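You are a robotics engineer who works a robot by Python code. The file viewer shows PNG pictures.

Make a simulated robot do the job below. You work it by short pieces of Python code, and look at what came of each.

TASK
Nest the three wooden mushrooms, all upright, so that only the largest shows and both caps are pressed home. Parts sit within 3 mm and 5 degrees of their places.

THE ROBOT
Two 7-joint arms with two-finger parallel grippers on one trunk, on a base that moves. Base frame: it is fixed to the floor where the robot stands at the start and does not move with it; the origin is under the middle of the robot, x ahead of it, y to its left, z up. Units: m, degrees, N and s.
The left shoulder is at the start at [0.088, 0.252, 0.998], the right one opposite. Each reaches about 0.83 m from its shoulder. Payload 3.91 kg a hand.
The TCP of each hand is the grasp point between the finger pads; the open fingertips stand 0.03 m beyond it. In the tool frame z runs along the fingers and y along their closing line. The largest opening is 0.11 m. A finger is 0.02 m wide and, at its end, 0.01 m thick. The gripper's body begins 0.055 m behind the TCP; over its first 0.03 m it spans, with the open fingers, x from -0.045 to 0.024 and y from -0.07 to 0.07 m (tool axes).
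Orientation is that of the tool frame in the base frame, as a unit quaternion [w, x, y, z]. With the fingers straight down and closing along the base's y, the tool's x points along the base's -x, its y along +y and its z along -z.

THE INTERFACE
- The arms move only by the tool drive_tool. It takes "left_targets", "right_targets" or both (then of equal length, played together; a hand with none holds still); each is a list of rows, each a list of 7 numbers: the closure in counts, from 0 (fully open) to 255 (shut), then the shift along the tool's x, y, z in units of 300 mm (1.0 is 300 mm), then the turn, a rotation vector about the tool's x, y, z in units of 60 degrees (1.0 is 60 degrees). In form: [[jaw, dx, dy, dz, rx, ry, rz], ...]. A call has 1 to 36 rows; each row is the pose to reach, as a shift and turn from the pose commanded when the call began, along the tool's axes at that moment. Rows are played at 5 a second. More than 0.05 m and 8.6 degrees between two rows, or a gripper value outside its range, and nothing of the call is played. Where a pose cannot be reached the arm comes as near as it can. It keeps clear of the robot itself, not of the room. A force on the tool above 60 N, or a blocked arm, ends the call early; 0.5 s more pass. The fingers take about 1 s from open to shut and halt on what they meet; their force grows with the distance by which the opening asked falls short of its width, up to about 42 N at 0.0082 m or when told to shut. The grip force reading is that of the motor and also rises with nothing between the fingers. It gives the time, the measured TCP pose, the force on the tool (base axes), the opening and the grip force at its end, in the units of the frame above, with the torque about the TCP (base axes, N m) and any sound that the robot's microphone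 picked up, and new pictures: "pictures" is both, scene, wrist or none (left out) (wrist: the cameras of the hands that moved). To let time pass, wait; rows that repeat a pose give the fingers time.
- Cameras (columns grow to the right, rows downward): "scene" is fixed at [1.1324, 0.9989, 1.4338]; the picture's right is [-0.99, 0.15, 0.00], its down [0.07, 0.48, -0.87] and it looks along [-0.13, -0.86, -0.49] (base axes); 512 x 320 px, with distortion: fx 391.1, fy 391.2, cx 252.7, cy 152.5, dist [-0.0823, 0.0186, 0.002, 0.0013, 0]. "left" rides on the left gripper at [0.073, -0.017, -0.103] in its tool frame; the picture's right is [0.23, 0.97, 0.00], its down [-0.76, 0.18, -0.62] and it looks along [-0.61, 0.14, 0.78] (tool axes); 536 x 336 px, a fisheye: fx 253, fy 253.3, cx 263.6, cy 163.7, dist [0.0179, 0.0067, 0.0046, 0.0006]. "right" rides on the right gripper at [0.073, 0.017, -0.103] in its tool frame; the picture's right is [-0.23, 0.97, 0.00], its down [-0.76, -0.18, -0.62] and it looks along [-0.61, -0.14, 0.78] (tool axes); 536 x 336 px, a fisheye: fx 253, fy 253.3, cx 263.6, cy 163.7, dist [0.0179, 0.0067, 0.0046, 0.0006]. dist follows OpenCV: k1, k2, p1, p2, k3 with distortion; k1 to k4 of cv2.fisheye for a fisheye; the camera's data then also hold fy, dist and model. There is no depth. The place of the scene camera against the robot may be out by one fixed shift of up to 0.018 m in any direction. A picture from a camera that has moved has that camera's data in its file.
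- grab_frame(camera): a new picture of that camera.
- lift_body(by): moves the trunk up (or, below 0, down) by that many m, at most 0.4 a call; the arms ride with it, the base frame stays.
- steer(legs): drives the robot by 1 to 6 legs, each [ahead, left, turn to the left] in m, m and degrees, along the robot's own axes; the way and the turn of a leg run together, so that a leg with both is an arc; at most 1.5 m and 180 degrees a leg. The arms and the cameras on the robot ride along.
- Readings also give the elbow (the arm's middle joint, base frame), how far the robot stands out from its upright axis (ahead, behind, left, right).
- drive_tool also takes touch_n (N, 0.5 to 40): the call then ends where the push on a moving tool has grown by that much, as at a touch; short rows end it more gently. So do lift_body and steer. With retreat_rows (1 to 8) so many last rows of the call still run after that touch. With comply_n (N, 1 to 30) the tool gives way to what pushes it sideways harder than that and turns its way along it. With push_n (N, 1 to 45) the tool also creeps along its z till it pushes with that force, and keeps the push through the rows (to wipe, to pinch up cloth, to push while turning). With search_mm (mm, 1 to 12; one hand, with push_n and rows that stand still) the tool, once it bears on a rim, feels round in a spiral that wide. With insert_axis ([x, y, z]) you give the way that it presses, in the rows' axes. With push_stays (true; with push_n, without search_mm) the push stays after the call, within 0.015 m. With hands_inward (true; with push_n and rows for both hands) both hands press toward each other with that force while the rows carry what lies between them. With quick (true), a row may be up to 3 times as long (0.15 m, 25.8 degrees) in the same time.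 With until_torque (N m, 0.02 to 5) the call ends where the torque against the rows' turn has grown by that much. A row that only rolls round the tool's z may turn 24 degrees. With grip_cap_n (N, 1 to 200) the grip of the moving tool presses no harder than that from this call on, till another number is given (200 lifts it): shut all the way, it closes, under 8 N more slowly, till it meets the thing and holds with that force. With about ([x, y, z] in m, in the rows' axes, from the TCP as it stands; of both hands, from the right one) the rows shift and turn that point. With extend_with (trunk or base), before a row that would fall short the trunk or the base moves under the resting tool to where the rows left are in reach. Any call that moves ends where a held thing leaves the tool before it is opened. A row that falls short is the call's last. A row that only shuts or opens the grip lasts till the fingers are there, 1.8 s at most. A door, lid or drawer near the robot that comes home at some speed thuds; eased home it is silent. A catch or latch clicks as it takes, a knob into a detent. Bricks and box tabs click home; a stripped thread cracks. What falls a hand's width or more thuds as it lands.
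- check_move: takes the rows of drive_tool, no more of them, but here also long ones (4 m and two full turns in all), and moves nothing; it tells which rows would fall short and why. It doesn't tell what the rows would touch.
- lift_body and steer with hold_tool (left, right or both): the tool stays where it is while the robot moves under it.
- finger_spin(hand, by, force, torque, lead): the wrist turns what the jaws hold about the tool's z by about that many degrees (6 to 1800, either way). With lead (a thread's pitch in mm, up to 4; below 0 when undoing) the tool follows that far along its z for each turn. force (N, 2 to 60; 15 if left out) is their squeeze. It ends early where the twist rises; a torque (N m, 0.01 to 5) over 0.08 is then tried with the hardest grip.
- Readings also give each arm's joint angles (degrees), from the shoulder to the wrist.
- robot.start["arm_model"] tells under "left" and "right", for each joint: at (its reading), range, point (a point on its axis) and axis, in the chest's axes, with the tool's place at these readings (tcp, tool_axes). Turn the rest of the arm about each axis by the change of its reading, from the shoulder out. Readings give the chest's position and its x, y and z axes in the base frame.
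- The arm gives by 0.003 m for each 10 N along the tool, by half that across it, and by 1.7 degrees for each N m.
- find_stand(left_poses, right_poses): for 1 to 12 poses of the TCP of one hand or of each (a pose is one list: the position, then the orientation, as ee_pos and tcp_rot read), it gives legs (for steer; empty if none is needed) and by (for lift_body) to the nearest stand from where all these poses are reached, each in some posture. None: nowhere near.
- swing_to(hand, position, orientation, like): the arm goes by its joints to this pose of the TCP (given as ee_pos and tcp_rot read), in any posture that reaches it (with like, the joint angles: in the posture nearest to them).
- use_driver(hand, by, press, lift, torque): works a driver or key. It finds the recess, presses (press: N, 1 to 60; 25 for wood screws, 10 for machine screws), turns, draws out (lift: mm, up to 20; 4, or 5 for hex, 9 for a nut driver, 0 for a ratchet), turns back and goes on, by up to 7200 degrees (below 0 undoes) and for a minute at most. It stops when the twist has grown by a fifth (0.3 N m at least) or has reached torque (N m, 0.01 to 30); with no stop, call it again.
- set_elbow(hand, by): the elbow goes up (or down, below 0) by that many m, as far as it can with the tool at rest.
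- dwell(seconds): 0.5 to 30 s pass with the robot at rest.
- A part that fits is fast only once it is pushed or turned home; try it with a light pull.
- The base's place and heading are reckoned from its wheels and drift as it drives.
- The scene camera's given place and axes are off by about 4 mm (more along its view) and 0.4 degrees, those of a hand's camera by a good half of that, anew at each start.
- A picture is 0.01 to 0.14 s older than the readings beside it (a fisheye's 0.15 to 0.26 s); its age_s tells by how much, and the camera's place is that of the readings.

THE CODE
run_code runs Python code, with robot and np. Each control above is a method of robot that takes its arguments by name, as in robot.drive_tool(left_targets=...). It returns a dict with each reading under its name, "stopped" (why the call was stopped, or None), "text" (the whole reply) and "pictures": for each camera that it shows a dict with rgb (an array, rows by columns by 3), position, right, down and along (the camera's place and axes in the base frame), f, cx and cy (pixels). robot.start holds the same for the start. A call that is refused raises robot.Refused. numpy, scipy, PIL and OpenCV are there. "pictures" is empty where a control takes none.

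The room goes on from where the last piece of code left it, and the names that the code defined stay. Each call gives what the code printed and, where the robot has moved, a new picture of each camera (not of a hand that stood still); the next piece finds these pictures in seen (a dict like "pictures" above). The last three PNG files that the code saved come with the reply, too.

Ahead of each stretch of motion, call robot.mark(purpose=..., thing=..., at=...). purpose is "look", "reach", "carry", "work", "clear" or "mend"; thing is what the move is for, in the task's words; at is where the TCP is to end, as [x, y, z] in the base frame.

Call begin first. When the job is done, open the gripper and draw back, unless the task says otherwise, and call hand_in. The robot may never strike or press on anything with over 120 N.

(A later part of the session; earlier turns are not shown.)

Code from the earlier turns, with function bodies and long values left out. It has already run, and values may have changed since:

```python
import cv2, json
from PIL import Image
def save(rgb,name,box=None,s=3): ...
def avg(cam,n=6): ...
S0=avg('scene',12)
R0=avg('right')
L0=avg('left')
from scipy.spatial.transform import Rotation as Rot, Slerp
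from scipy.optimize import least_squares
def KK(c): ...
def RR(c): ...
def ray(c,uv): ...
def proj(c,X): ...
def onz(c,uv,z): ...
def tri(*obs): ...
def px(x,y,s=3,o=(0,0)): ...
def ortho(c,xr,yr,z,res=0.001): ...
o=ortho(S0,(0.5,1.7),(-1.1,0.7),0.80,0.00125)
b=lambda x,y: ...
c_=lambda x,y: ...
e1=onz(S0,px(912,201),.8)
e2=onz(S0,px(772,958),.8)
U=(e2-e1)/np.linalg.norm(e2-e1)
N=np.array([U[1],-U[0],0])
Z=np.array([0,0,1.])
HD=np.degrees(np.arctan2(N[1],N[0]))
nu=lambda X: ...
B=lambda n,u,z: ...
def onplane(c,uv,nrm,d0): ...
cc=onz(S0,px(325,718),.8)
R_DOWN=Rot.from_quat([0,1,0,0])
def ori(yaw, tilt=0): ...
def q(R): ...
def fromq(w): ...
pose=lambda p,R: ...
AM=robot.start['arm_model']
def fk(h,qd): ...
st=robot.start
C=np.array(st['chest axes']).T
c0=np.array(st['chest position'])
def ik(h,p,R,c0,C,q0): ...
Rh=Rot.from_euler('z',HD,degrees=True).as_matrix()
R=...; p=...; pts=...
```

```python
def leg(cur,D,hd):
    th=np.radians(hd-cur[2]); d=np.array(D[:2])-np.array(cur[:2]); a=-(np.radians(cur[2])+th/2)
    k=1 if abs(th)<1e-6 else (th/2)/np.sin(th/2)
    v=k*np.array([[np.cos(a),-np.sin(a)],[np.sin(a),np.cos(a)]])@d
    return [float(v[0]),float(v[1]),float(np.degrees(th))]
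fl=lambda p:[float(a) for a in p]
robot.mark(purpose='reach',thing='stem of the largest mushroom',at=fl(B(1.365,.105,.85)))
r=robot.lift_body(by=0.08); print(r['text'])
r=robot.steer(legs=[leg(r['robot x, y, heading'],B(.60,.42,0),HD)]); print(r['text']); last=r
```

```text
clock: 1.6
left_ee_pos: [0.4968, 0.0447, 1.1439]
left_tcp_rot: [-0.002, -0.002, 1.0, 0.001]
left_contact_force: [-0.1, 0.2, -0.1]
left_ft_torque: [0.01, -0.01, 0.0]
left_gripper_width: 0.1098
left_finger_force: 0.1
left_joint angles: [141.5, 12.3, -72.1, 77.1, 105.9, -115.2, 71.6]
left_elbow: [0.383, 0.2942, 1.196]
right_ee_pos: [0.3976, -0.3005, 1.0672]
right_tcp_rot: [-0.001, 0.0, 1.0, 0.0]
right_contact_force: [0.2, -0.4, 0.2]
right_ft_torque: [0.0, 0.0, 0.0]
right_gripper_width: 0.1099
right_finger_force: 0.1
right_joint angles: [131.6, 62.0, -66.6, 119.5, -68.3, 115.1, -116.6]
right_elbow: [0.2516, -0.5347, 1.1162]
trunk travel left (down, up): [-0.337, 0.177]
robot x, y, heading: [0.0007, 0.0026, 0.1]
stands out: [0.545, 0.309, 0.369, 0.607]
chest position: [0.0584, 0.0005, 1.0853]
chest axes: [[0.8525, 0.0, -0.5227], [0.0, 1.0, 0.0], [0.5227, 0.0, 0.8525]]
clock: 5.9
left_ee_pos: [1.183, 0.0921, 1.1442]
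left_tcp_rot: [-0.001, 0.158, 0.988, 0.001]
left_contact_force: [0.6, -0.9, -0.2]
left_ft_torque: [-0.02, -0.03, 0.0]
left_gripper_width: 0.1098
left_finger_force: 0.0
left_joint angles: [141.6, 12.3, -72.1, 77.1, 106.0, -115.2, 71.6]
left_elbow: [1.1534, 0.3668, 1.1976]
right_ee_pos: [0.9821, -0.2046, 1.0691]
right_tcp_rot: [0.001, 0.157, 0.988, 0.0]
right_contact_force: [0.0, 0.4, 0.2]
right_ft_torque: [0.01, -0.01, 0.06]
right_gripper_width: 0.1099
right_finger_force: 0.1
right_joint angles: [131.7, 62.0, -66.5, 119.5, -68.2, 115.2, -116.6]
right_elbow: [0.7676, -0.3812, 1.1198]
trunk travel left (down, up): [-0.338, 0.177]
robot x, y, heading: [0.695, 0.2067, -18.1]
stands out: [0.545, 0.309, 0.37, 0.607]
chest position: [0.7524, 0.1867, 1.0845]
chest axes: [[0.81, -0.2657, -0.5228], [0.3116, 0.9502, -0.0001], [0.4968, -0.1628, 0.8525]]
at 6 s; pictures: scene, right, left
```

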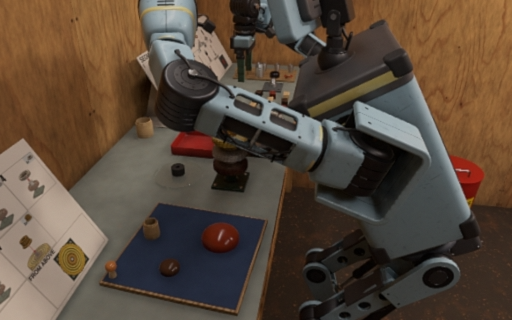

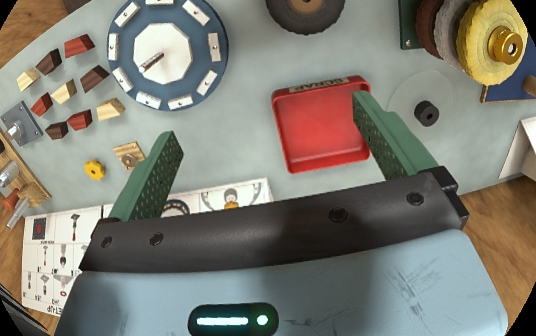

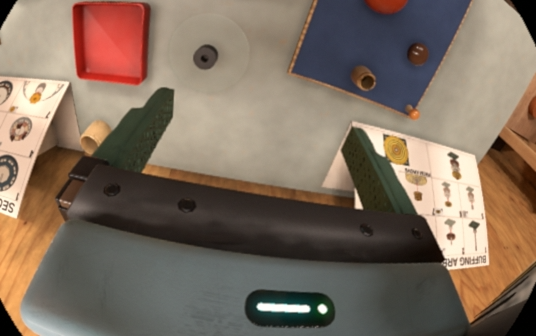

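```python
L1=avg('left');R1=avg('right');S1=avg('scene')
save(L1['rgb'],'a.png',s=3);save(R1['rgb'],'b.png',s=3);save(L1['rgb'],'c.png',(40,70,160,170),10)
```

```text
at 6 s; pictures: a.png, b.png, c.png
```

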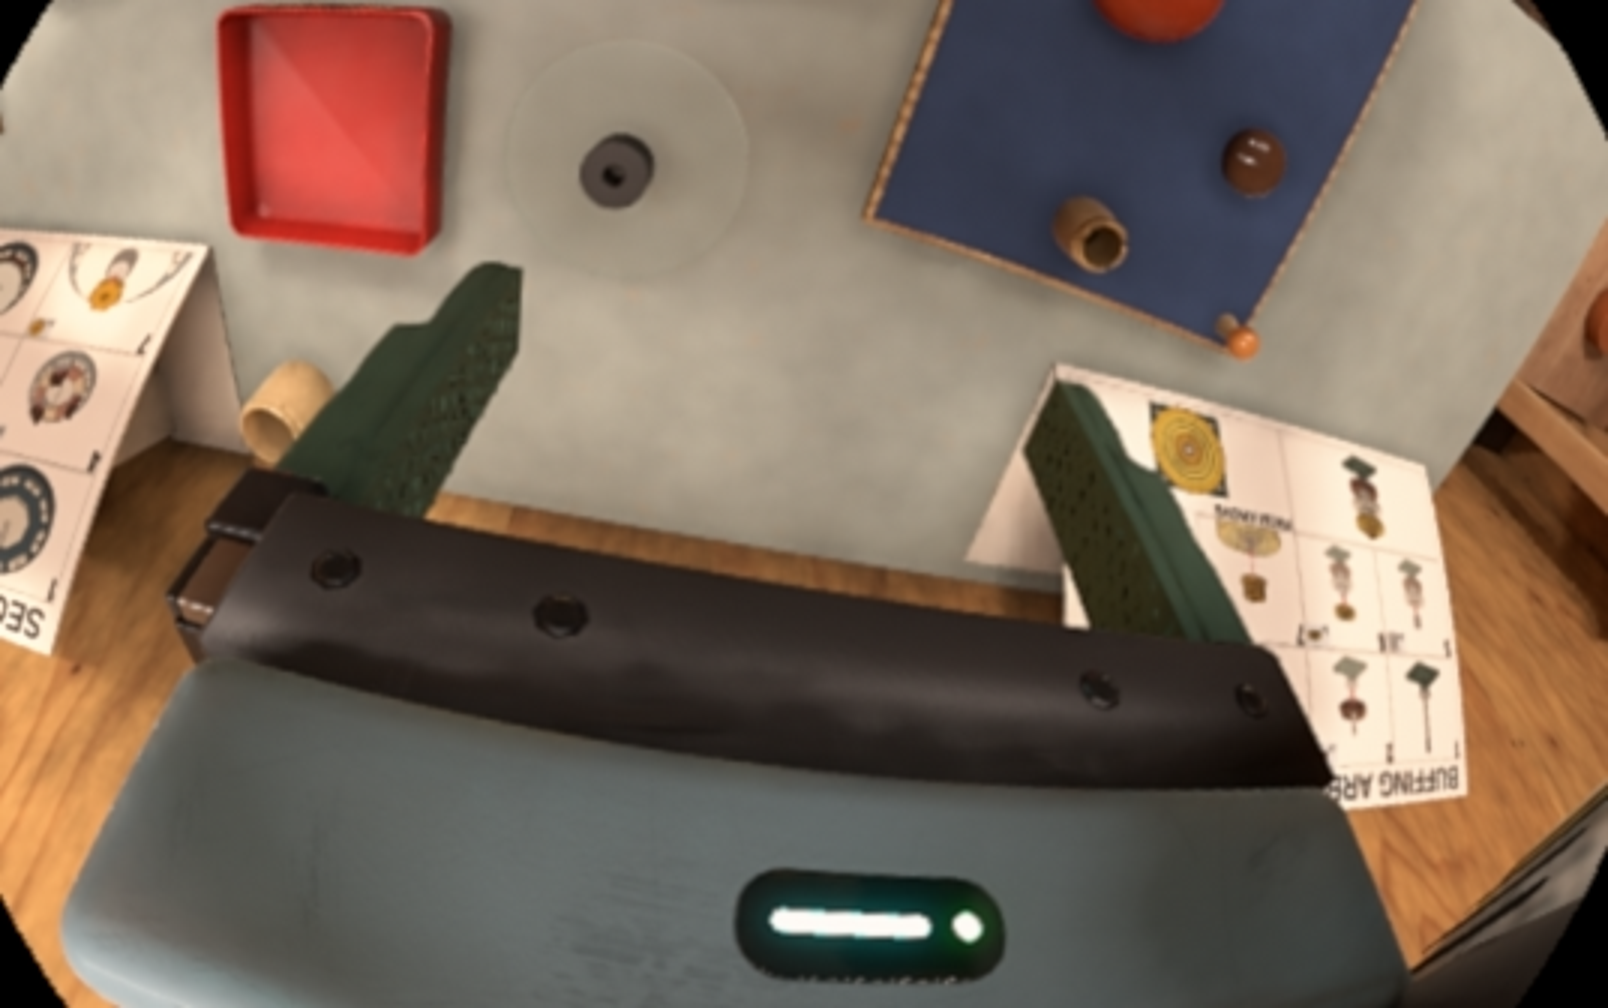

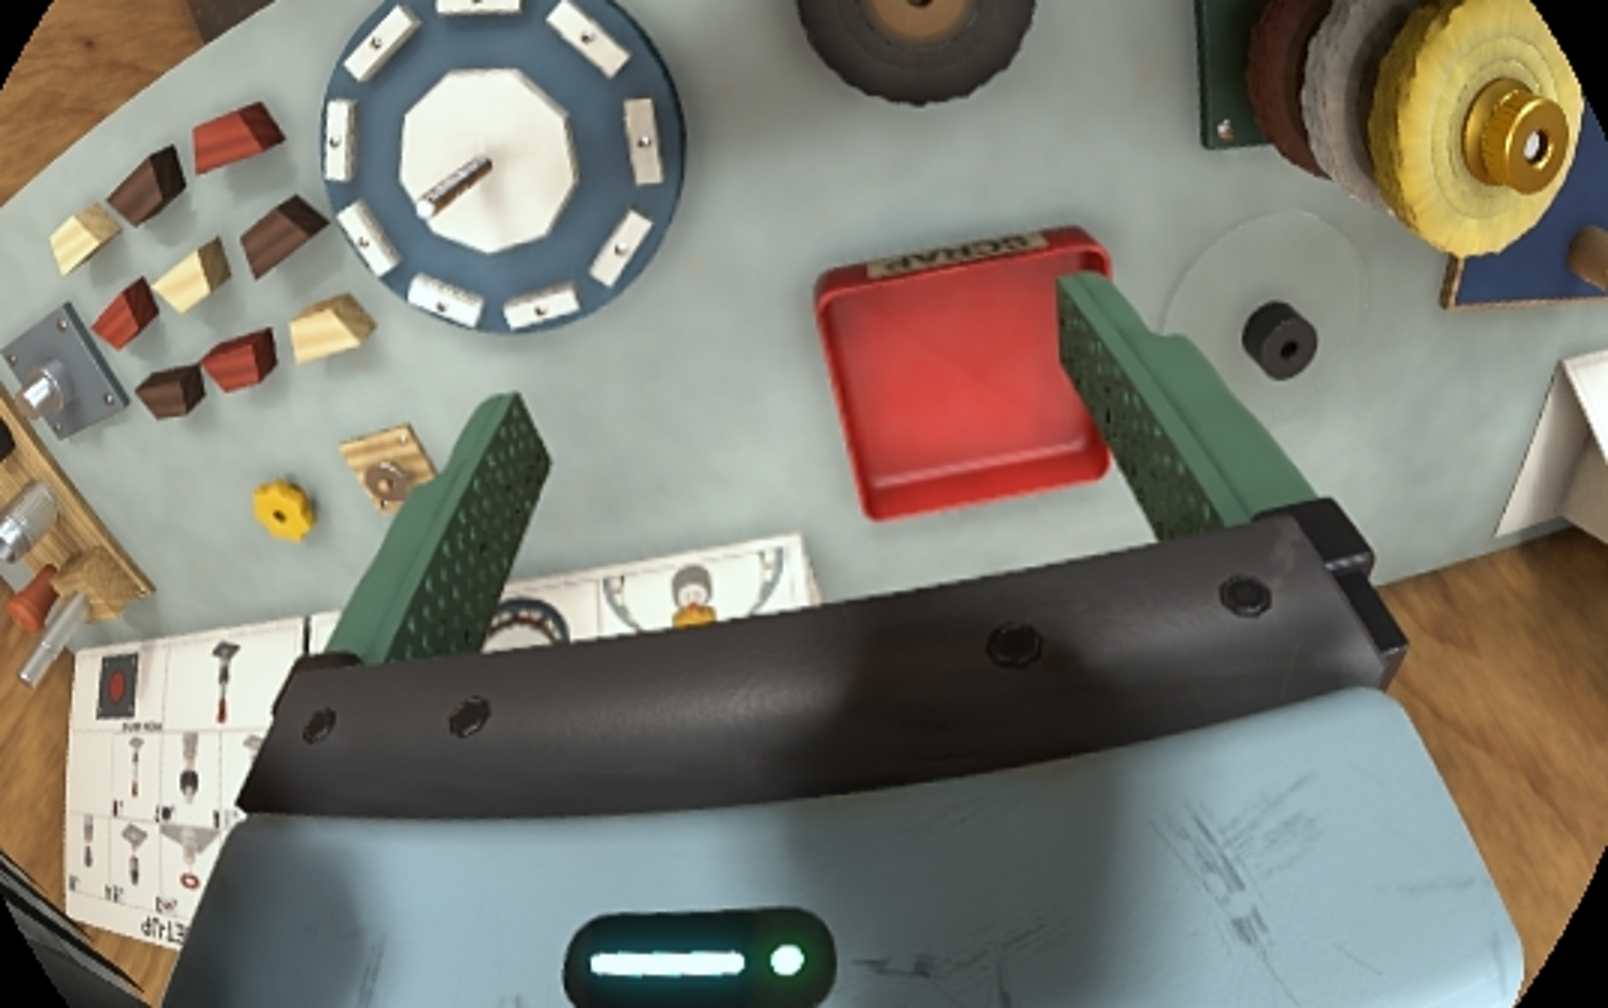

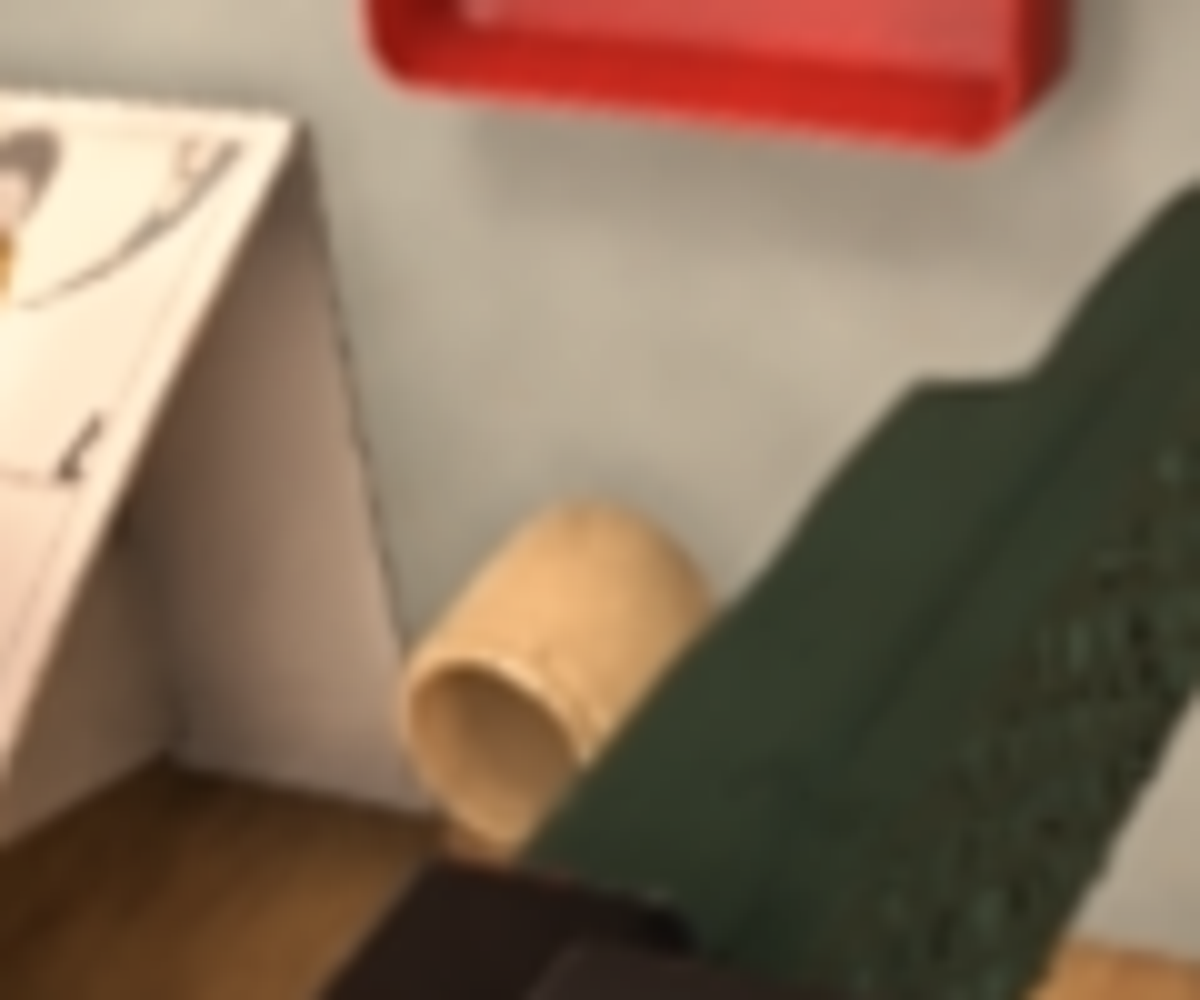

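```python
for n,a,b_,s in [('card corner',(800,534),(209,247),px(547,386)),('mat corner',(1443,306),(866,217),b(552,92)),('knob',(1290,348),(613,175),c_(405,538)),('card1',(1562,358),(1056,365),px(325,718)),('card1 back',(1497,534),(964,561),None)]:
    X,e=tri((R1,px(*a)),(L1,px(*b_))); print(n,nu(X),e, None if s is None else nu(onz(S0,s,X[2])))
X,e=tri((L1,px(500,752,10,(40,70))),(S0,px(440,298,24,(125,108)))); print('big top',nu(X),e)
X,e=tri((L1,px(52,655)),(S0,px(410,174))); print('card top',nu(X),e)
X,e=tri((L1,px(1103,246)),(S0,px(772,190,14,(95,208)))); print('mid top',nu(X),e)
X,e=tri((L1,px(1243,343)),(S0,px(222,815,14,(95,208)))); print('small cap',nu(X),e)
X,e=tri((L1,px(1254,162)),(S0,px(1045,835,14,(95,208)))); print('brown cap',nu(X),e)
print('wall',nu(onz(L1,px(460,494),.8)),nu(onz(L1,px(1040,590),.8)))

CMD={}
def sync(r):
    for h in('left','right'): CMD[h]=(np.array(r[h+'_ee_pos']),fromq(r[h+'_tcp_rot']))
sync(last); JAW={'left':0,'right':0}
jaw=lambda w:float(np.clip(255*(1-w/0.11),0,255))
from scipy.interpolate import CubicSpline, PchipInterpolator
def path(h,wps,step=0.035,ang=7.0,n=None,ease=True):
    """wps: (pos,Rot or None,jaw or None); a smooth path through them -> list of (pos,Rot,jaw)"""
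    Ps=[CMD[h][0]];Rs=[CMD[h][1]];Js=[JAW[h]]
    for p,R,j in wps: Ps.append(np.array(p,float));Rs.append(R if R is not None else Rs[-1]);Js.append(j if j is not None else Js[-1])
    d=[max(np.linalg.norm(Ps[i+1]-Ps[i])/step,np.degrees((Rs[i].inv()*Rs[i+1]).magnitude())/ang,1e-3) for i in range(len(wps))]
    s=np.r_[0,np.cumsum(d)]; n=n or max(int(np.ceil(s[-1]*1.15)),2)
    t=np.arange(1,n+1)/n
    if ease: t=t-0.3*np.sin(2*np.pi*t)/(2*np.pi)
    t=np.clip(t*s[-1],0,s[-1])
    pp=PchipInterpolator(s,np.array([nu(p) for p in Ps]))(t); sl=Slerp(s,Rot.concatenate(Rs))(t); jj=np.interp(t,s,Js)
    return [(B(*pp[i]),sl[i],jj[i]) for i in range(n)]
def rows(h,pl):
    p0,R0_=CMD[h]
    return [[float(j)]+fl(R0_.inv().apply(p-p0)/0.3)+fl(np.degrees((R0_.inv()*R).as_rotvec())/60) for p,R,j in pl]
def show(r,hs=('left','right')):
    print('t',r['clock'],'stopped:',r['stopped'])
    for h in hs:
        R=fromq(r[h+'_tcp_rot']).as_matrix()
        print(h,'nuz',nu(np.array(r[h+'_ee_pos'])),'z',nu(R[:,2]),'y',nu(R[:,1]),'F',nu(np.array(r[h+'_contact_force'])).round(1),'T',r[h+'_ft_torque'],'w',r[h+'_gripper_width'],'g',r[h+'_finger_force'],'\n   q',r[h+'_joint angles'],'elbow',nu(np.array(r[h+'_elbow'])))
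    ex=[l for l in r['text'].split('\n') if not l.startswith(('left_','right_','clock','trunk tr','stands out','chest','robot x'))]
    if ex: print(ex)
def go(left=None,right=None,**kw):
    global last
    a={}
    if left: a['left_targets']=rows('left',left)
    if right: a['right_targets']=rows('right',right)
    r=robot.drive_tool(**a,**kw); last=r
    for h,pl in(('left',left),('right',right)):
        if pl:
            JAW[h]=pl[-1][2]
            if r['stopped'] or 'push_n' in kw or 'comply_n' in kw: CMD[h]=(np.array(r[h+'_ee_pos']),fromq(r[h+'_tcp_rot']))
            else: CMD[h]=(pl[-1][0],pl[-1][1])
    show(r,[h for h,pl in(('left',left),('right',right)) if pl]); return r
def chk(h,pl): print(len(pl),robot.check_move(**{h+'_targets':rows(h,pl)})['text'])
RG=ori(HD-45,42); zt=RG.as_matrix()[:,2]
G=B(1.37,.099,.832)-0.012*zt; PRE=G-0.09*zt
print(nu(G),nu(PRE))
chk('right',path('right',[(B(1.2,.17,1.01),ori(HD-28,28),jaw(.095)),(PRE,RG,jaw(.085)),(G,None,None)]))
```

```text
card corner [1.2443 0.0556 0.8015] [array([ 0.1, -0.4]), array([-0.2,  0.4])] [1.2484 0.0412 0.8015]
mat corner [1.1535 0.5137 0.8018] [array([ 0.3, -0.9]), array([-0.6,  0.9])] [1.1613 0.5    0.8018]
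knob [1.1494 0.3652 0.8309] [array([ 0.1, -0.4]), array([-0.2,  0.4])] [1.1545 0.3547 0.8309]
card1 [1.2181 0.6719 0.8004] [array([ 0., -0.]), array([-0. ,  0.1])] [1.2289 0.6589 0.8004]
card1 back [1.4043 0.6733 0.803 ] [array([-0.1,  0.3]), array([ 0.2, -0.2])] None
big top [1.3507 0.1396 0.8714] [array([-0. ,  1.2]), array([0.6, 0.4])]
card top [1.3719 0.0836 1.0754] [array([-0.6,  1.6]), array([0.4, 0.9])]
mid top [1.1175 0.6407 0.856 ] [array([-0.1,  1.9]), array([1.4, 0.3])]
small cap [1.1504 0.7765 0.8413] [array([-0.2,  1.9]), array([1.8, 0.5])]
brown cap [1.0393 0.7362 0.8189] [array([-0.2,  1.7]), array([1.5, 0.2])]
wall [1.4315 0.2606 0.8   ] [1.4266 0.7564 0.8   ]
[1.3643 0.1047 0.8409] [1.3217 0.1473 0.9078]
16 every row is in reach
at 6 s; pictures: scene
```

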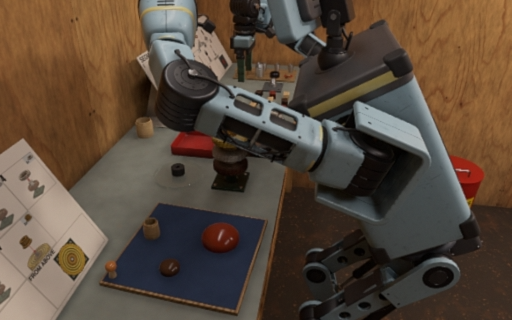

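```python
print(nu(onz(L1,px(500,752,10,(40,70)),.862)))
G=B(1.356,.125,.832)-0.012*zt; PRE=G-0.095*zt
robot.mark(purpose='reach',thing='stem of the largest mushroom',at=fl(G))
r=go(right=path('right',[(B(1.19,.18,1.01),ori(HD-28,28),jaw(.095)),(PRE,RG,jaw(.085))]))
R2=avg('right'); L2=avg('left'); save(R2['rgb'],'a.png',s=3); save(L2['rgb'],'b.png',(0,0,260,220),4)
```

```text
[1.3555 0.1331 0.862 ]
t 9.0 stopped: None
right nuz [1.3023 0.1735 0.9098] z [ 0.4719 -0.4712 -0.7452] y [ 0.705   0.7092 -0.002 ] F [ 0.4 -0.2 -0.1] T [-0.03, -0.02, 0.01] w 0.0862 g 0.1 
   q [125.6, 23.1, -101.0, 73.0, -125.5, 86.9, -82.0] elbow [0.9911 0.0575 1.0905]
["right joints allow a turn about the tool's z of: [270.0, -90.0]"]
at 9 s; pictures: scene, right, a.png, b.png
```

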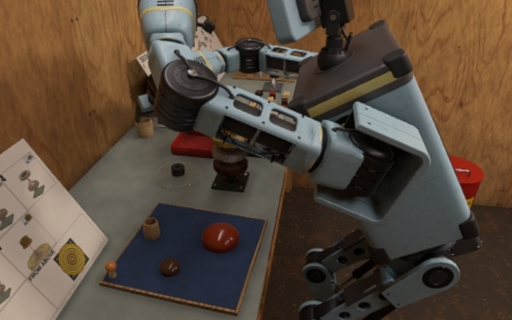

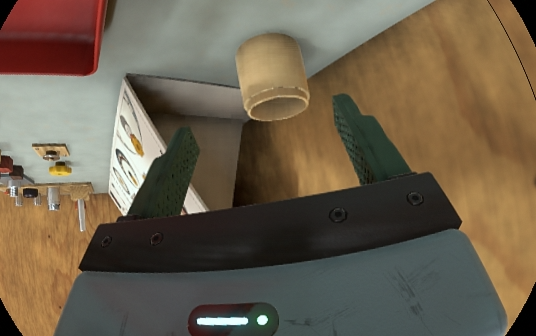

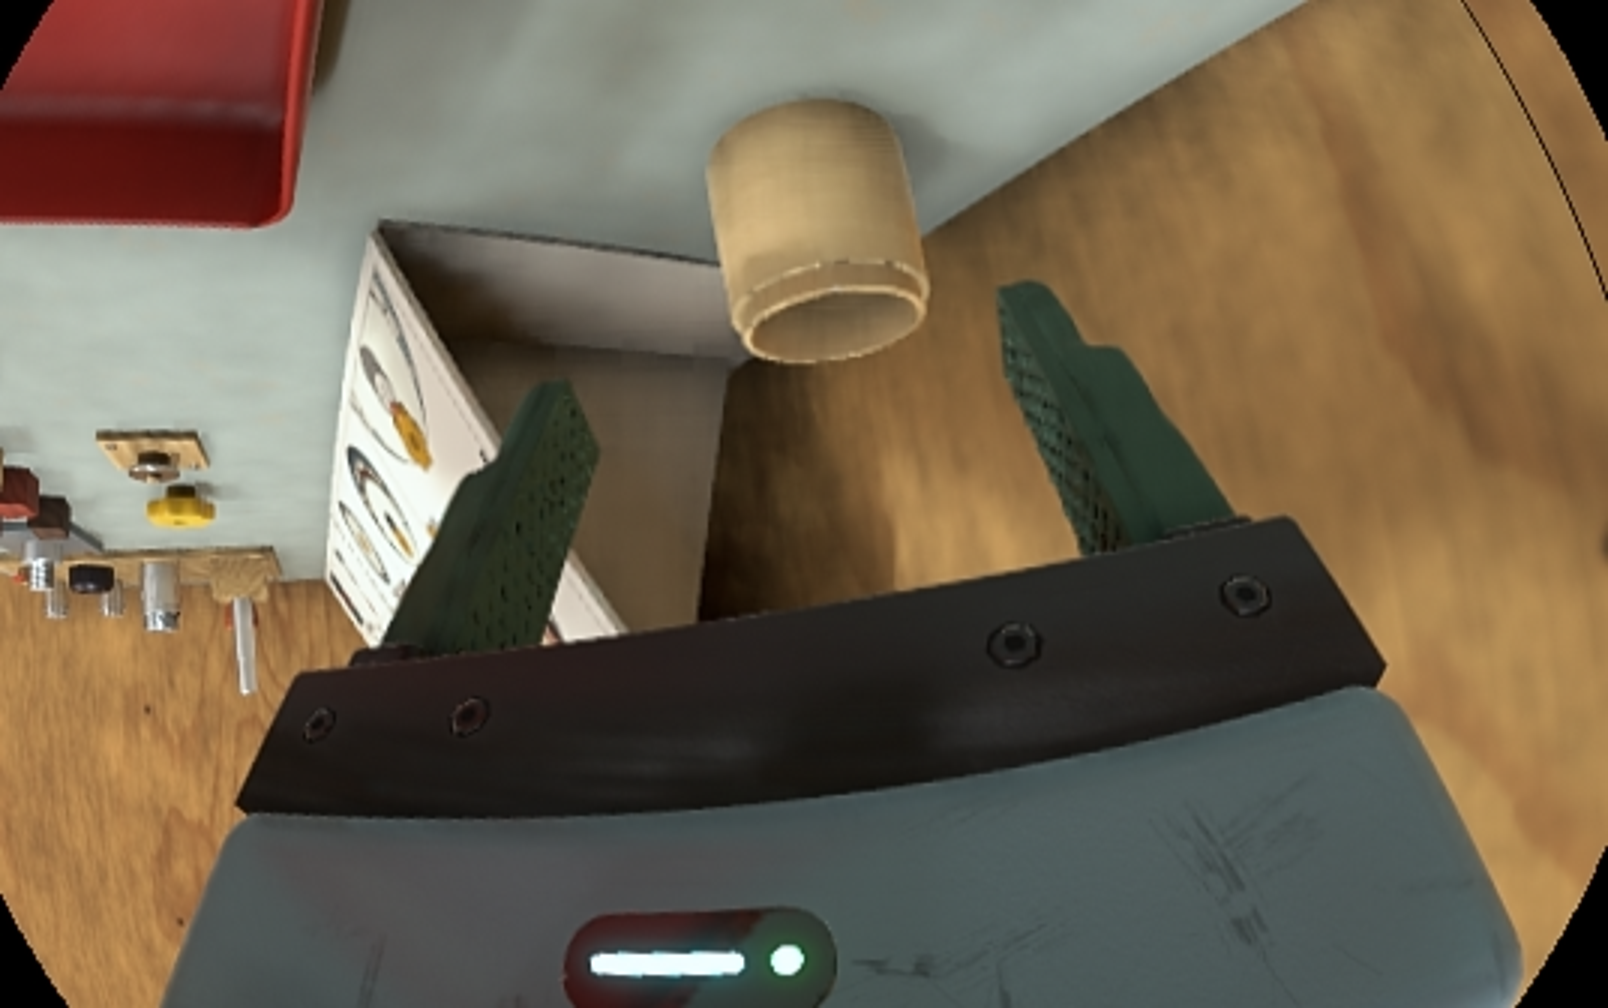

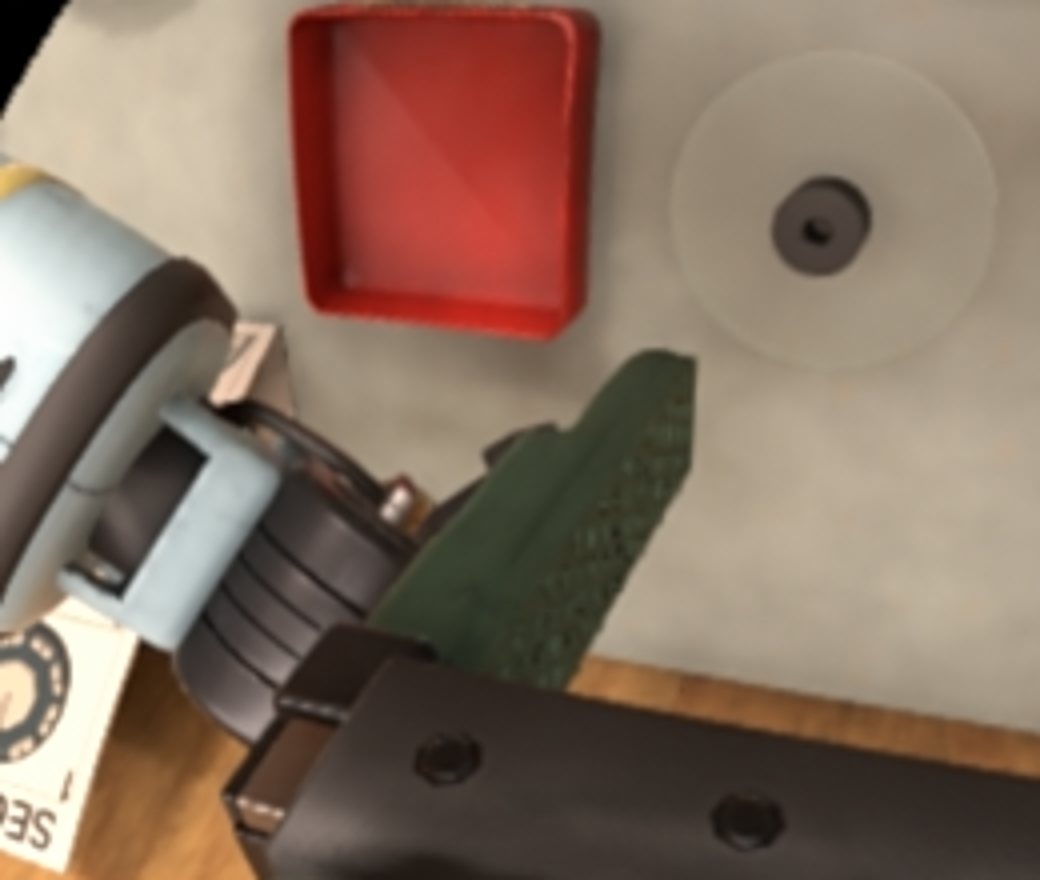

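```python
def circ(c,r,n=90,ax=None):
    t=np.linspace(0,2*np.pi,n,endpoint=False)
    if ax is None: a,b_=N,U
    else: a=np.cross(U,ax);a/=np.linalg.norm(a);b_=np.cross(ax,a)
    return np.array(c)+r*(np.outer(np.cos(t),a)+np.outer(np.sin(t),b_))
def over(c,curves,name,box,s,gain=1.0):
    im=np.array(Image.fromarray(np.clip(c['rgb']*gain,0,255).astype(np.uint8)).crop(box).resize((int((box[2]-box[0])*s),int((box[3]-box[1])*s)),Image.BICUBIC))
    cols=[(0,255,0),(0,255,255),(255,0,255),(255,255,0),(255,255,255),(255,128,0)]
    for i,X in enumerate(curves):
        for uv in proj(c,np.array(X).reshape(-1,3)):
            p=(uv-np.array(box[:2])+.5)*s-.5; cv2.circle(im,(int(round(p[0])),int(round(p[1]))),1,cols[i%6],-1)
    Image.fromarray(im).save(name)
rimR=[px(*p) for p in [(741,338),(760,357),(810,363),(870,354),(912,333),(925,310),(905,290),(850,284),(790,299),(755,319)]]
rimL=[px(*p,10,(40,70)) for p in [(402,705),(420,665),(470,650),(530,680),(575,735),(425,775),(470,830),(510,848)]]
def f(x): return np.r_[np.linalg.norm(onz(R2,rimR,x[2])-B(*x[:3]),axis=1)-x[3],.5*(np.linalg.norm(onz(L1,rimL,x[2])-B(*x[:3]),axis=1)-x[3])]*1000
s=least_squares(f,[1.356,.13,.862,.027]); print(s.x,s.fun.round(1)); x=s.x
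over(R2,[circ(B(*x[:3]),x[3]),circ(B(x[0],x[1],x[2]-.007),x[3]+.002),circ(B(x[0],x[1],.801),.029),circ(B(x[0],x[1],.812),.031)],'a.png',(215,20,335,135),9)
print('wall',nu(onz(R2,px(925,236),.801)),nu(onz(R2,px(1300,3),.801)),'card',nu(onz(R2,px(380,221),.801)),nu(onz(R2,px(718,262),.801)))
```

```text
[1.3573 0.1325 0.8617 0.0258] [-0.3 -0.6  0.   1.2 -0.3 -1.   0.   1.3  0.1 -0.6  0.3  0.6  0.8 -0.  -0.9 -0.6  0.2 -0.1]
wall [1.4357 0.1067 0.801 ] [1.4336 0.2663 0.801 ] card [1.2463 0.0592 0.801 ] [1.3705 0.06   0.801 ]
at 9 s; pictures: a.png
```

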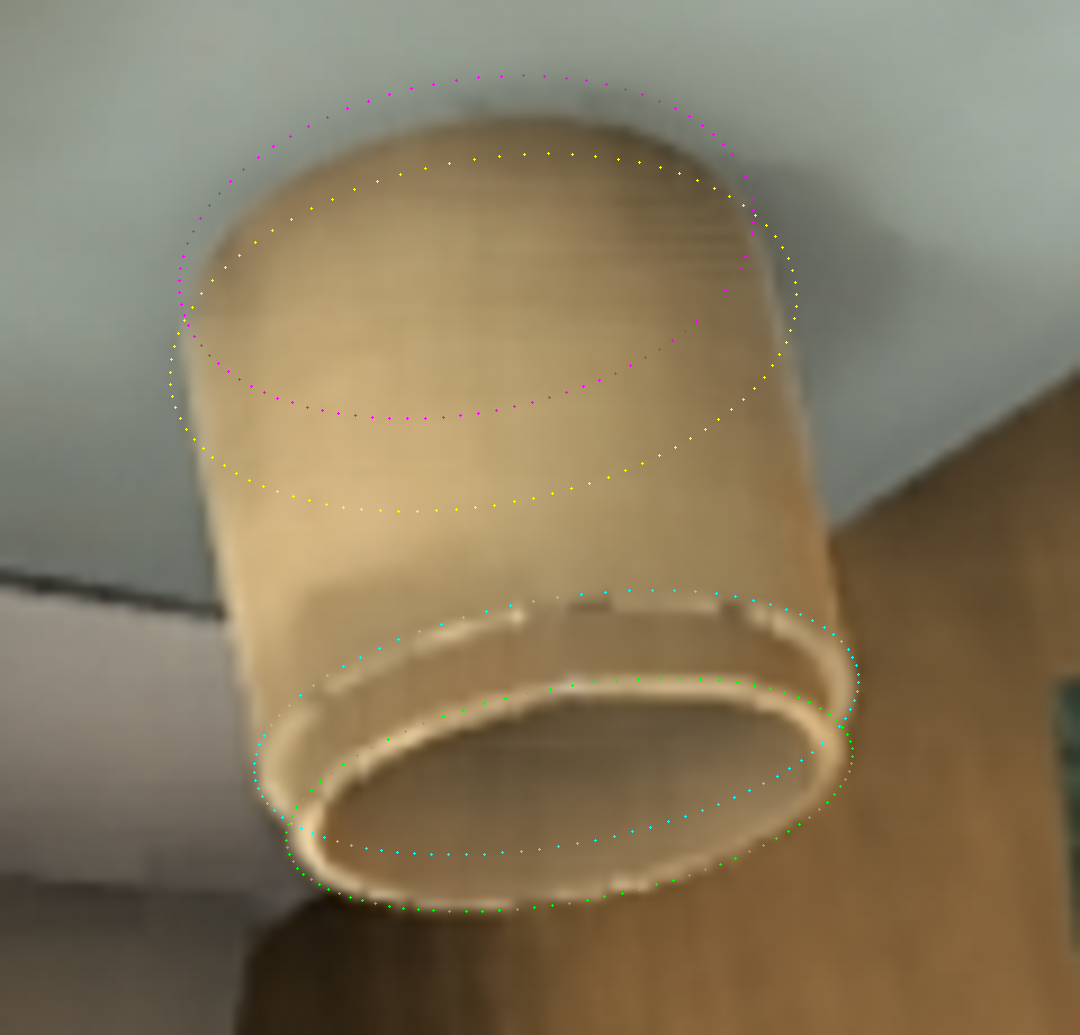

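```python
G=B(1.357,.1325,.830)-0.012*zt
r=go(right=path('right',[(G-0.05*zt,None,None),(G,None,None)],step=0.02))
r=go(right=[(G,RG,255)],grip_cap_n=20)
R3=avg('right'); save(R3['rgb'],'a.png',s=2)
```

```text
t 10.6 stopped: None
right nuz [1.3506 0.1365 0.8376] z [ 0.4719 -0.4712 -0.7452] y [ 0.705   0.7092 -0.002 ] F [-0.4  0.7  0.1] T [0.0, 0.0, 0.0] w 0.0862 g 0.2 
   q [117.9, 18.5, -102.7, 53.6, -127.8, 73.4, -88.8] elbow [0.997  0.0804 1.0454]
["right joints allow a turn about the tool's z of: [270.0, -90.0]"]
t 12.6 stopped: None
right nuz [1.3506 0.137  0.8375] z [ 0.4674 -0.4762 -0.7449] y [ 0.7109  0.7033 -0.0036] F [ 0.   0.9 -0.3] T [0.01, -0.02, 0.01] w 0.0588 g 19.9 
   q [117.8, 18.2, -102.7, 53.2, -127.8, 73.7, -88.6] elbow [0.9981 0.0815 1.0475]
["right joints allow a turn about the tool's z of: [270.0, -90.0]"]
at 13 s; pictures: scene, right, a.png
```

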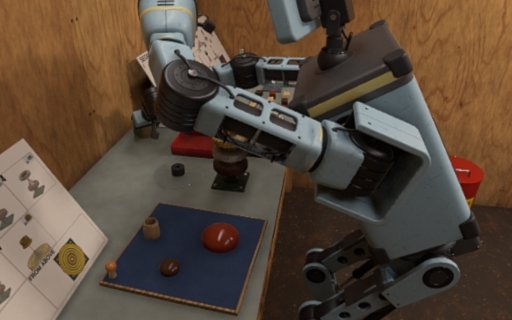

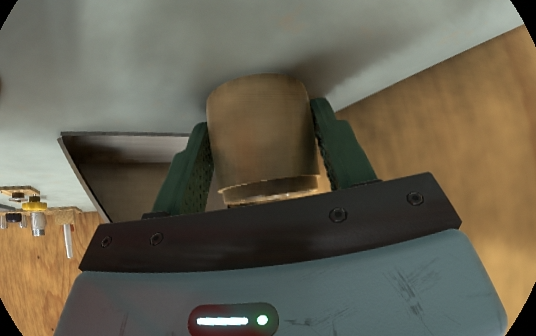

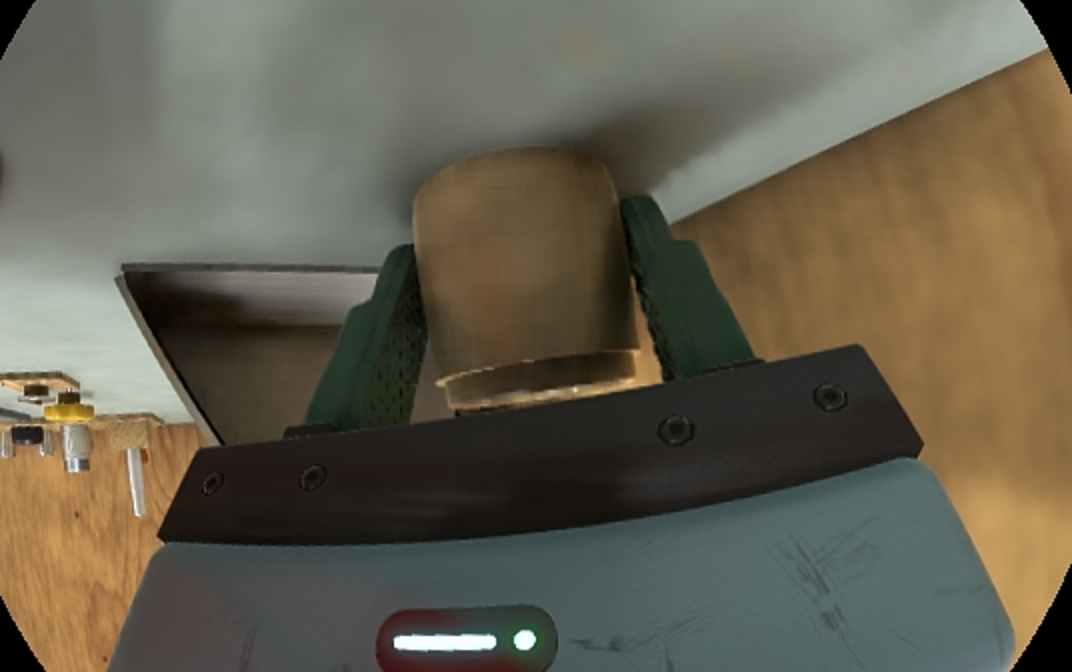

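```python
Gm=(np.array(last['right_ee_pos']),fromq(last['right_tcp_rot']))
pr=path('right',[(G+B(-.008,.008,.04),None,None),(B(1.26,.19,.99),ori(HD-15,42),None),(B(1.15,.335,1.05),ori(HD+20,42),None)],step=0.03,ang=6)
pl=path('left',[(B(1.13,.56,1.13),None,None),(B(1.15,.585,1.08),ori(HD),None)],n=len(pr))
print(robot.check_move(left_targets=rows('left',pl),right_targets=rows('right',pr))['text'])
robot.mark(purpose='carry',thing='stem of the largest mushroom',at=fl(B(1.045,.565,.841)))
r=go(left=pl,right=pr)
```

```text
every row is in reach
t 16.1 stopped: None
left nuz [1.1486 0.584  1.08  ] z [-0.0023  0.0017 -1.    ] y [0.0018 1.     0.0017] F [-0.8 -0.4  0.5] T [-0.03, 0.04, -0.01] w 0.1098 g 0.1 
   q [144.3, 31.0, -90.4, 82.9, 108.3, -103.5, 54.1] elbow [0.951  0.8055 1.1888]
right nuz [1.1478 0.3341 1.0498] z [ 0.6265  0.2289 -0.7451] y [-0.3442  0.9389 -0.0009] F [-0.4 -0.5 -1. ] T [-0.02, -0.01, -0.01] w 0.0589 g 20.1 
   q [139.5, 34.8, -89.7, 114.7, -109.4, 73.4, -115.3] elbow [ 0.9461 -0.0088  1.1644]
["left joints allow a turn about the tool's z of: [220.0, -120.0]", "right joints allow a turn about the tool's z of: [310.0, -60.0]"]
at 16 s; pictures: scene, right, left
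```

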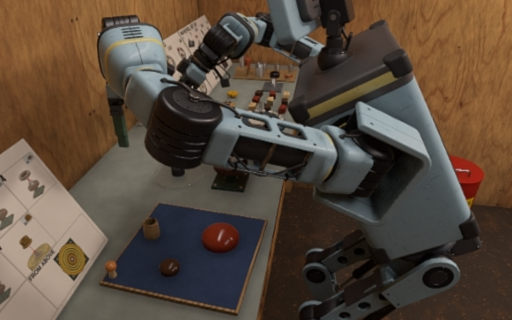

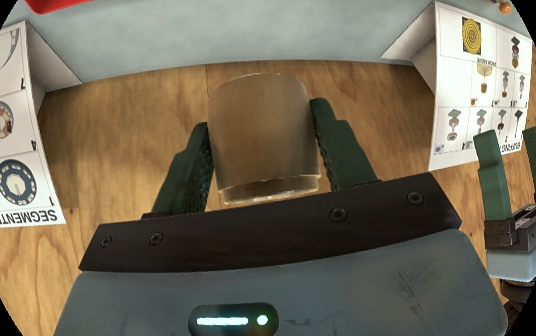

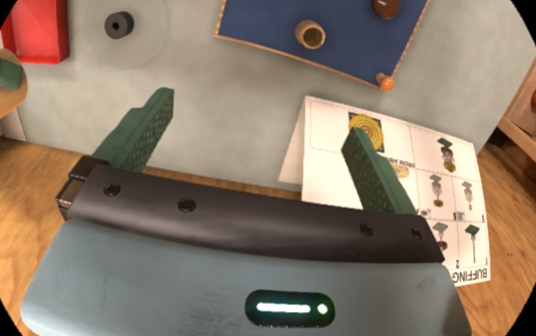

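```python
L3=avg('left')
r=robot.steer(legs=[leg(last['robot x, y, heading'],B(.56,.83,0),HD-22)]); last=r; sync(r); show(r); print(r['robot x, y, heading'],nu(np.r_[r['robot x, y, heading'][:2],0]))
L4=avg('left'); R4=avg('right'); save(L4['rgb'],'a.png',s=3)
```

```text
t 20.1 stopped: None
left nuz [1.1345 0.7897 1.0802] z [ 0.0001  0.002  -1.    ] y [0.3698 0.9291 0.0019] F [0.6 0.2 0.3] T [-0.02, -0.02, -0.02] w 0.1098 g 0.0 
   q [144.3, 31.0, -90.4, 82.9, 108.3, -103.5, 54.1] elbow [1.0357 1.0683 1.1893]
right nuz [1.0404 0.5546 1.0497] z [ 0.6687 -0.018  -0.7433] y [0.027  0.9996 0.    ] F [-0.9  1.1 -0.3] T [-0.01, 0.01, 0.01] w 0.0589 g 19.6 
   q [139.5, 34.9, -89.6, 114.7, -109.4, 73.4, -115.2] elbow [0.7301 0.3146 1.1629]
[0.7926, 0.6166, -39.9] [0.5623 0.832  0.    ]
at 20 s; pictures: scene, right, left, a.png
```

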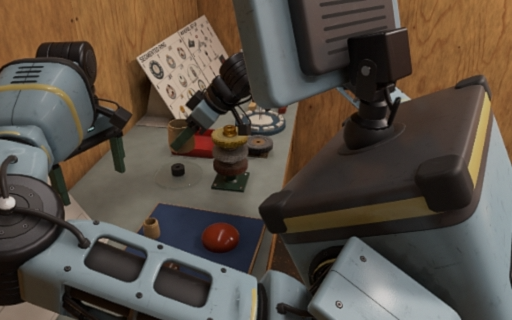

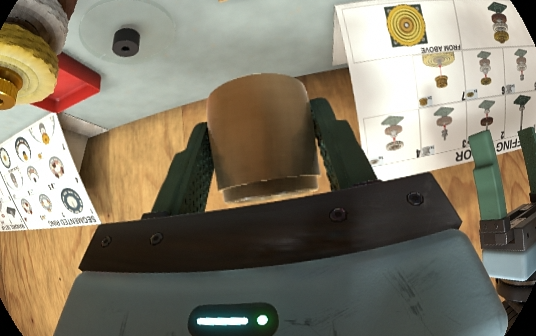

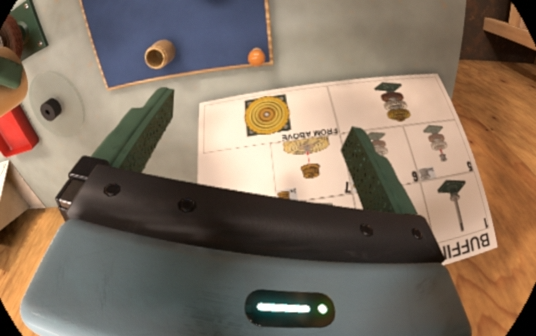

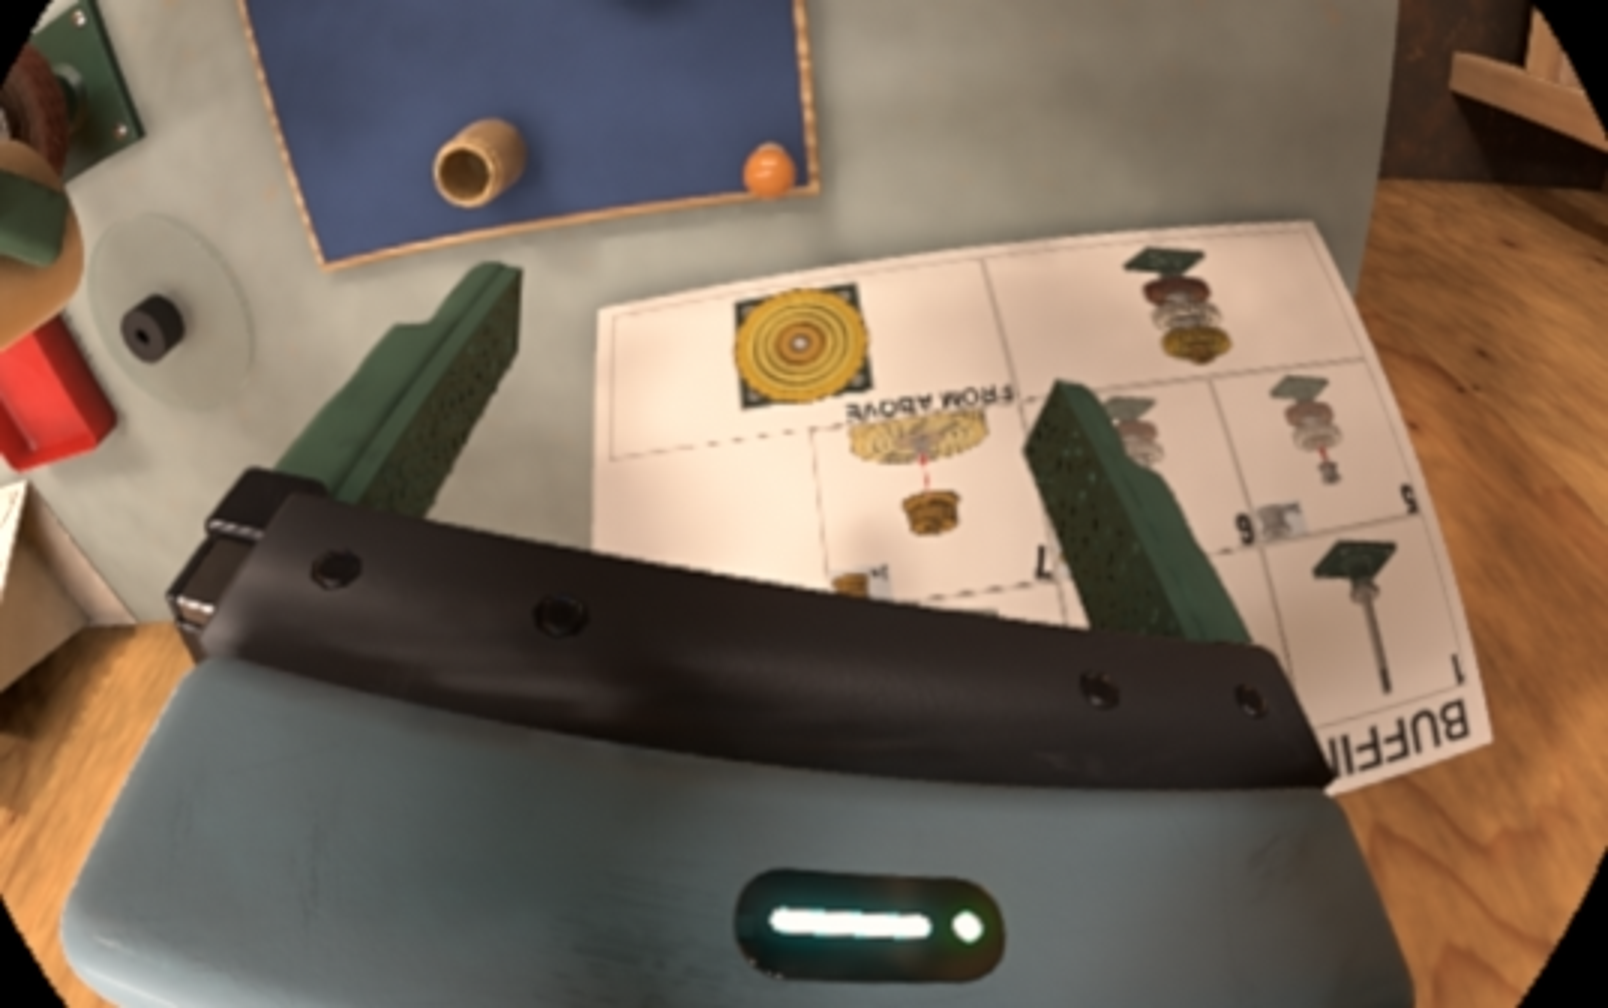

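```python
for n,a,b_ in [('knob',(127,46.5),px(141,337))]:
    X,e=tri((R4,np.array(a)),(L4,b_)); print(n,nu(X),e)
new=[];old=[]
for n,uv,z,s in [('mat far-right',px(324,269),.805,b(552,92)),('mat far-left',px(817,192),.805,b(140,645)),('mid',px(465,176),.85,px(772,190,14,(95,208))),('small',px(769,172),.836,px(222,815,14,(95,208))),('card1',px(600,309),.801,px(325,718)),('knob',px(141,337),.831,c_(405,538))]:
    a=nu(onz(L4,uv,z));o=nu(onz(S0,s,z)); print(n,a,a-o)
print('mat edge',nu(onz(L4,px(243,2),.805)),nu(onz(L4,px(800,2),.805)), 'stack base',nu(onz(L4,px(143,135),.805)))
print('red',nu(onz(S0,b(985,342),.822)),'brown',nu(onz(S0,b(628,545),.814)))
```

```text
knob [1.1455 0.3701 0.8366] [array([-0.1,  0.3]), array([ 0.1, -0.1])]
mat far-right [1.1513 0.5104 0.805 ] [-0.0081  0.0064  0.    ]
mat far-left [1.1685 0.7972 0.805 ] [-0.0112  0.0066  0.    ]
mid [1.1158 0.6405 0.85  ] [-0.009   0.0072  0.    ]
small [1.1468 0.7771 0.836 ] [-0.0115  0.0061  0.    ]
card1 [1.2154 0.6695 0.801 ] [-0.0131  0.0101  0.    ]
knob [1.1471 0.3626 0.831 ] [-0.0073  0.0077  0.    ]
mat edge [0.9903 0.5208 0.805 ] [1.0729 0.8026 0.805 ] stack base [1.0321 0.4158 0.805 ]
red [0.9556 0.6323 0.822 ] brown [1.0444 0.7326 0.814 ]
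at 20 s; pictures: none, as the robot has not moved
```

```python
RP=ori(HD+8,42); zp=RP.as_matrix()[:,2]; PL=B(1.04,.562,.834)-0.012*zp
RL=ori(HD-22)
pr=path('right',[(PL+0.012*Z,RP,None)],step=0.025)
pl=path('left',[(B(1.146,.777,.925),RL,jaw(.045))],n=len(pr))
print(robot.check_move(left_targets=rows('left',pl),right_targets=rows('right',pr))['text'])
robot.mark(purpose='carry',thing='stem of the largest mushroom',at=fl(PL))
r=go(left=pl,right=pr)
R5=avg('right');L5=avg('left')
r=go(right=path('right',[(PL-0.008*Z,None,None)],step=0.003,ease=False),touch_n=2.5)
R6=avg('right');L6=avg('left'); save(R6['rgb'][::-1,::-1],'a.png',s=3); save(L6['rgb'],'b.png',s=3)
```

```text
every row is in reach
t 22.3 stopped: None
left nuz [1.145  0.7747 0.9247] z [-0.004   0.0001 -1.    ] y [ 0.3757  0.9267 -0.0014] F [ 0.5 -0.  -0.5] T [-0.01, -0.03, -0.01] w 0.0449 g 0.0 
   q [130.8, 32.4, -96.5, 88.8, 98.0, -88.7, 55.7] elbow [1.0512 1.0674 1.1176]
right nuz [1.0307 0.5594 0.8547] z [ 0.66    0.0895 -0.7459] y [-0.1379  0.9904 -0.0032] F [-0.3 -0.2 -0.9] T [0.06, -0.02, 0.04] w 0.0589 g 20.4 
   q [119.2, 37.5, -101.6, 118.4, -136.7, 57.6, -113.0] elbow [0.7319 0.2959 1.0553]
["left joints allow a turn about the tool's z of: [220.0, -120.0]", "right joints allow a turn about the tool's z of: [340.0, -110.0]"]
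t 23.5 stopped: stopped in row 4 (right hand): the force on the tool changed by as much as was asked; the commanded pose now lies on the row's line, as far along as the tool got
right nuz [1.0311 0.559  0.8485] z [ 0.66    0.0895 -0.7459] y [-0.1379  0.9904 -0.0032] F [0.4 0.3 0. ] T [-0.02, -0.01, -0.02] w 0.0589 g 19.6 
   q [118.6, 37.4, -101.8, 118.2, -137.4, 57.5, -112.8] elbow [0.7275 0.2965 1.0531]
["right joints allow a turn about the tool's z of: [340.0, -110.0]", "stopped in row 4 (right hand): the force on the tool changed by as much as was asked; the commanded pose now lies on the row's line, as far along as the tool got"]
at 24 s; pictures: scene, right, left, a.png, b.png
```

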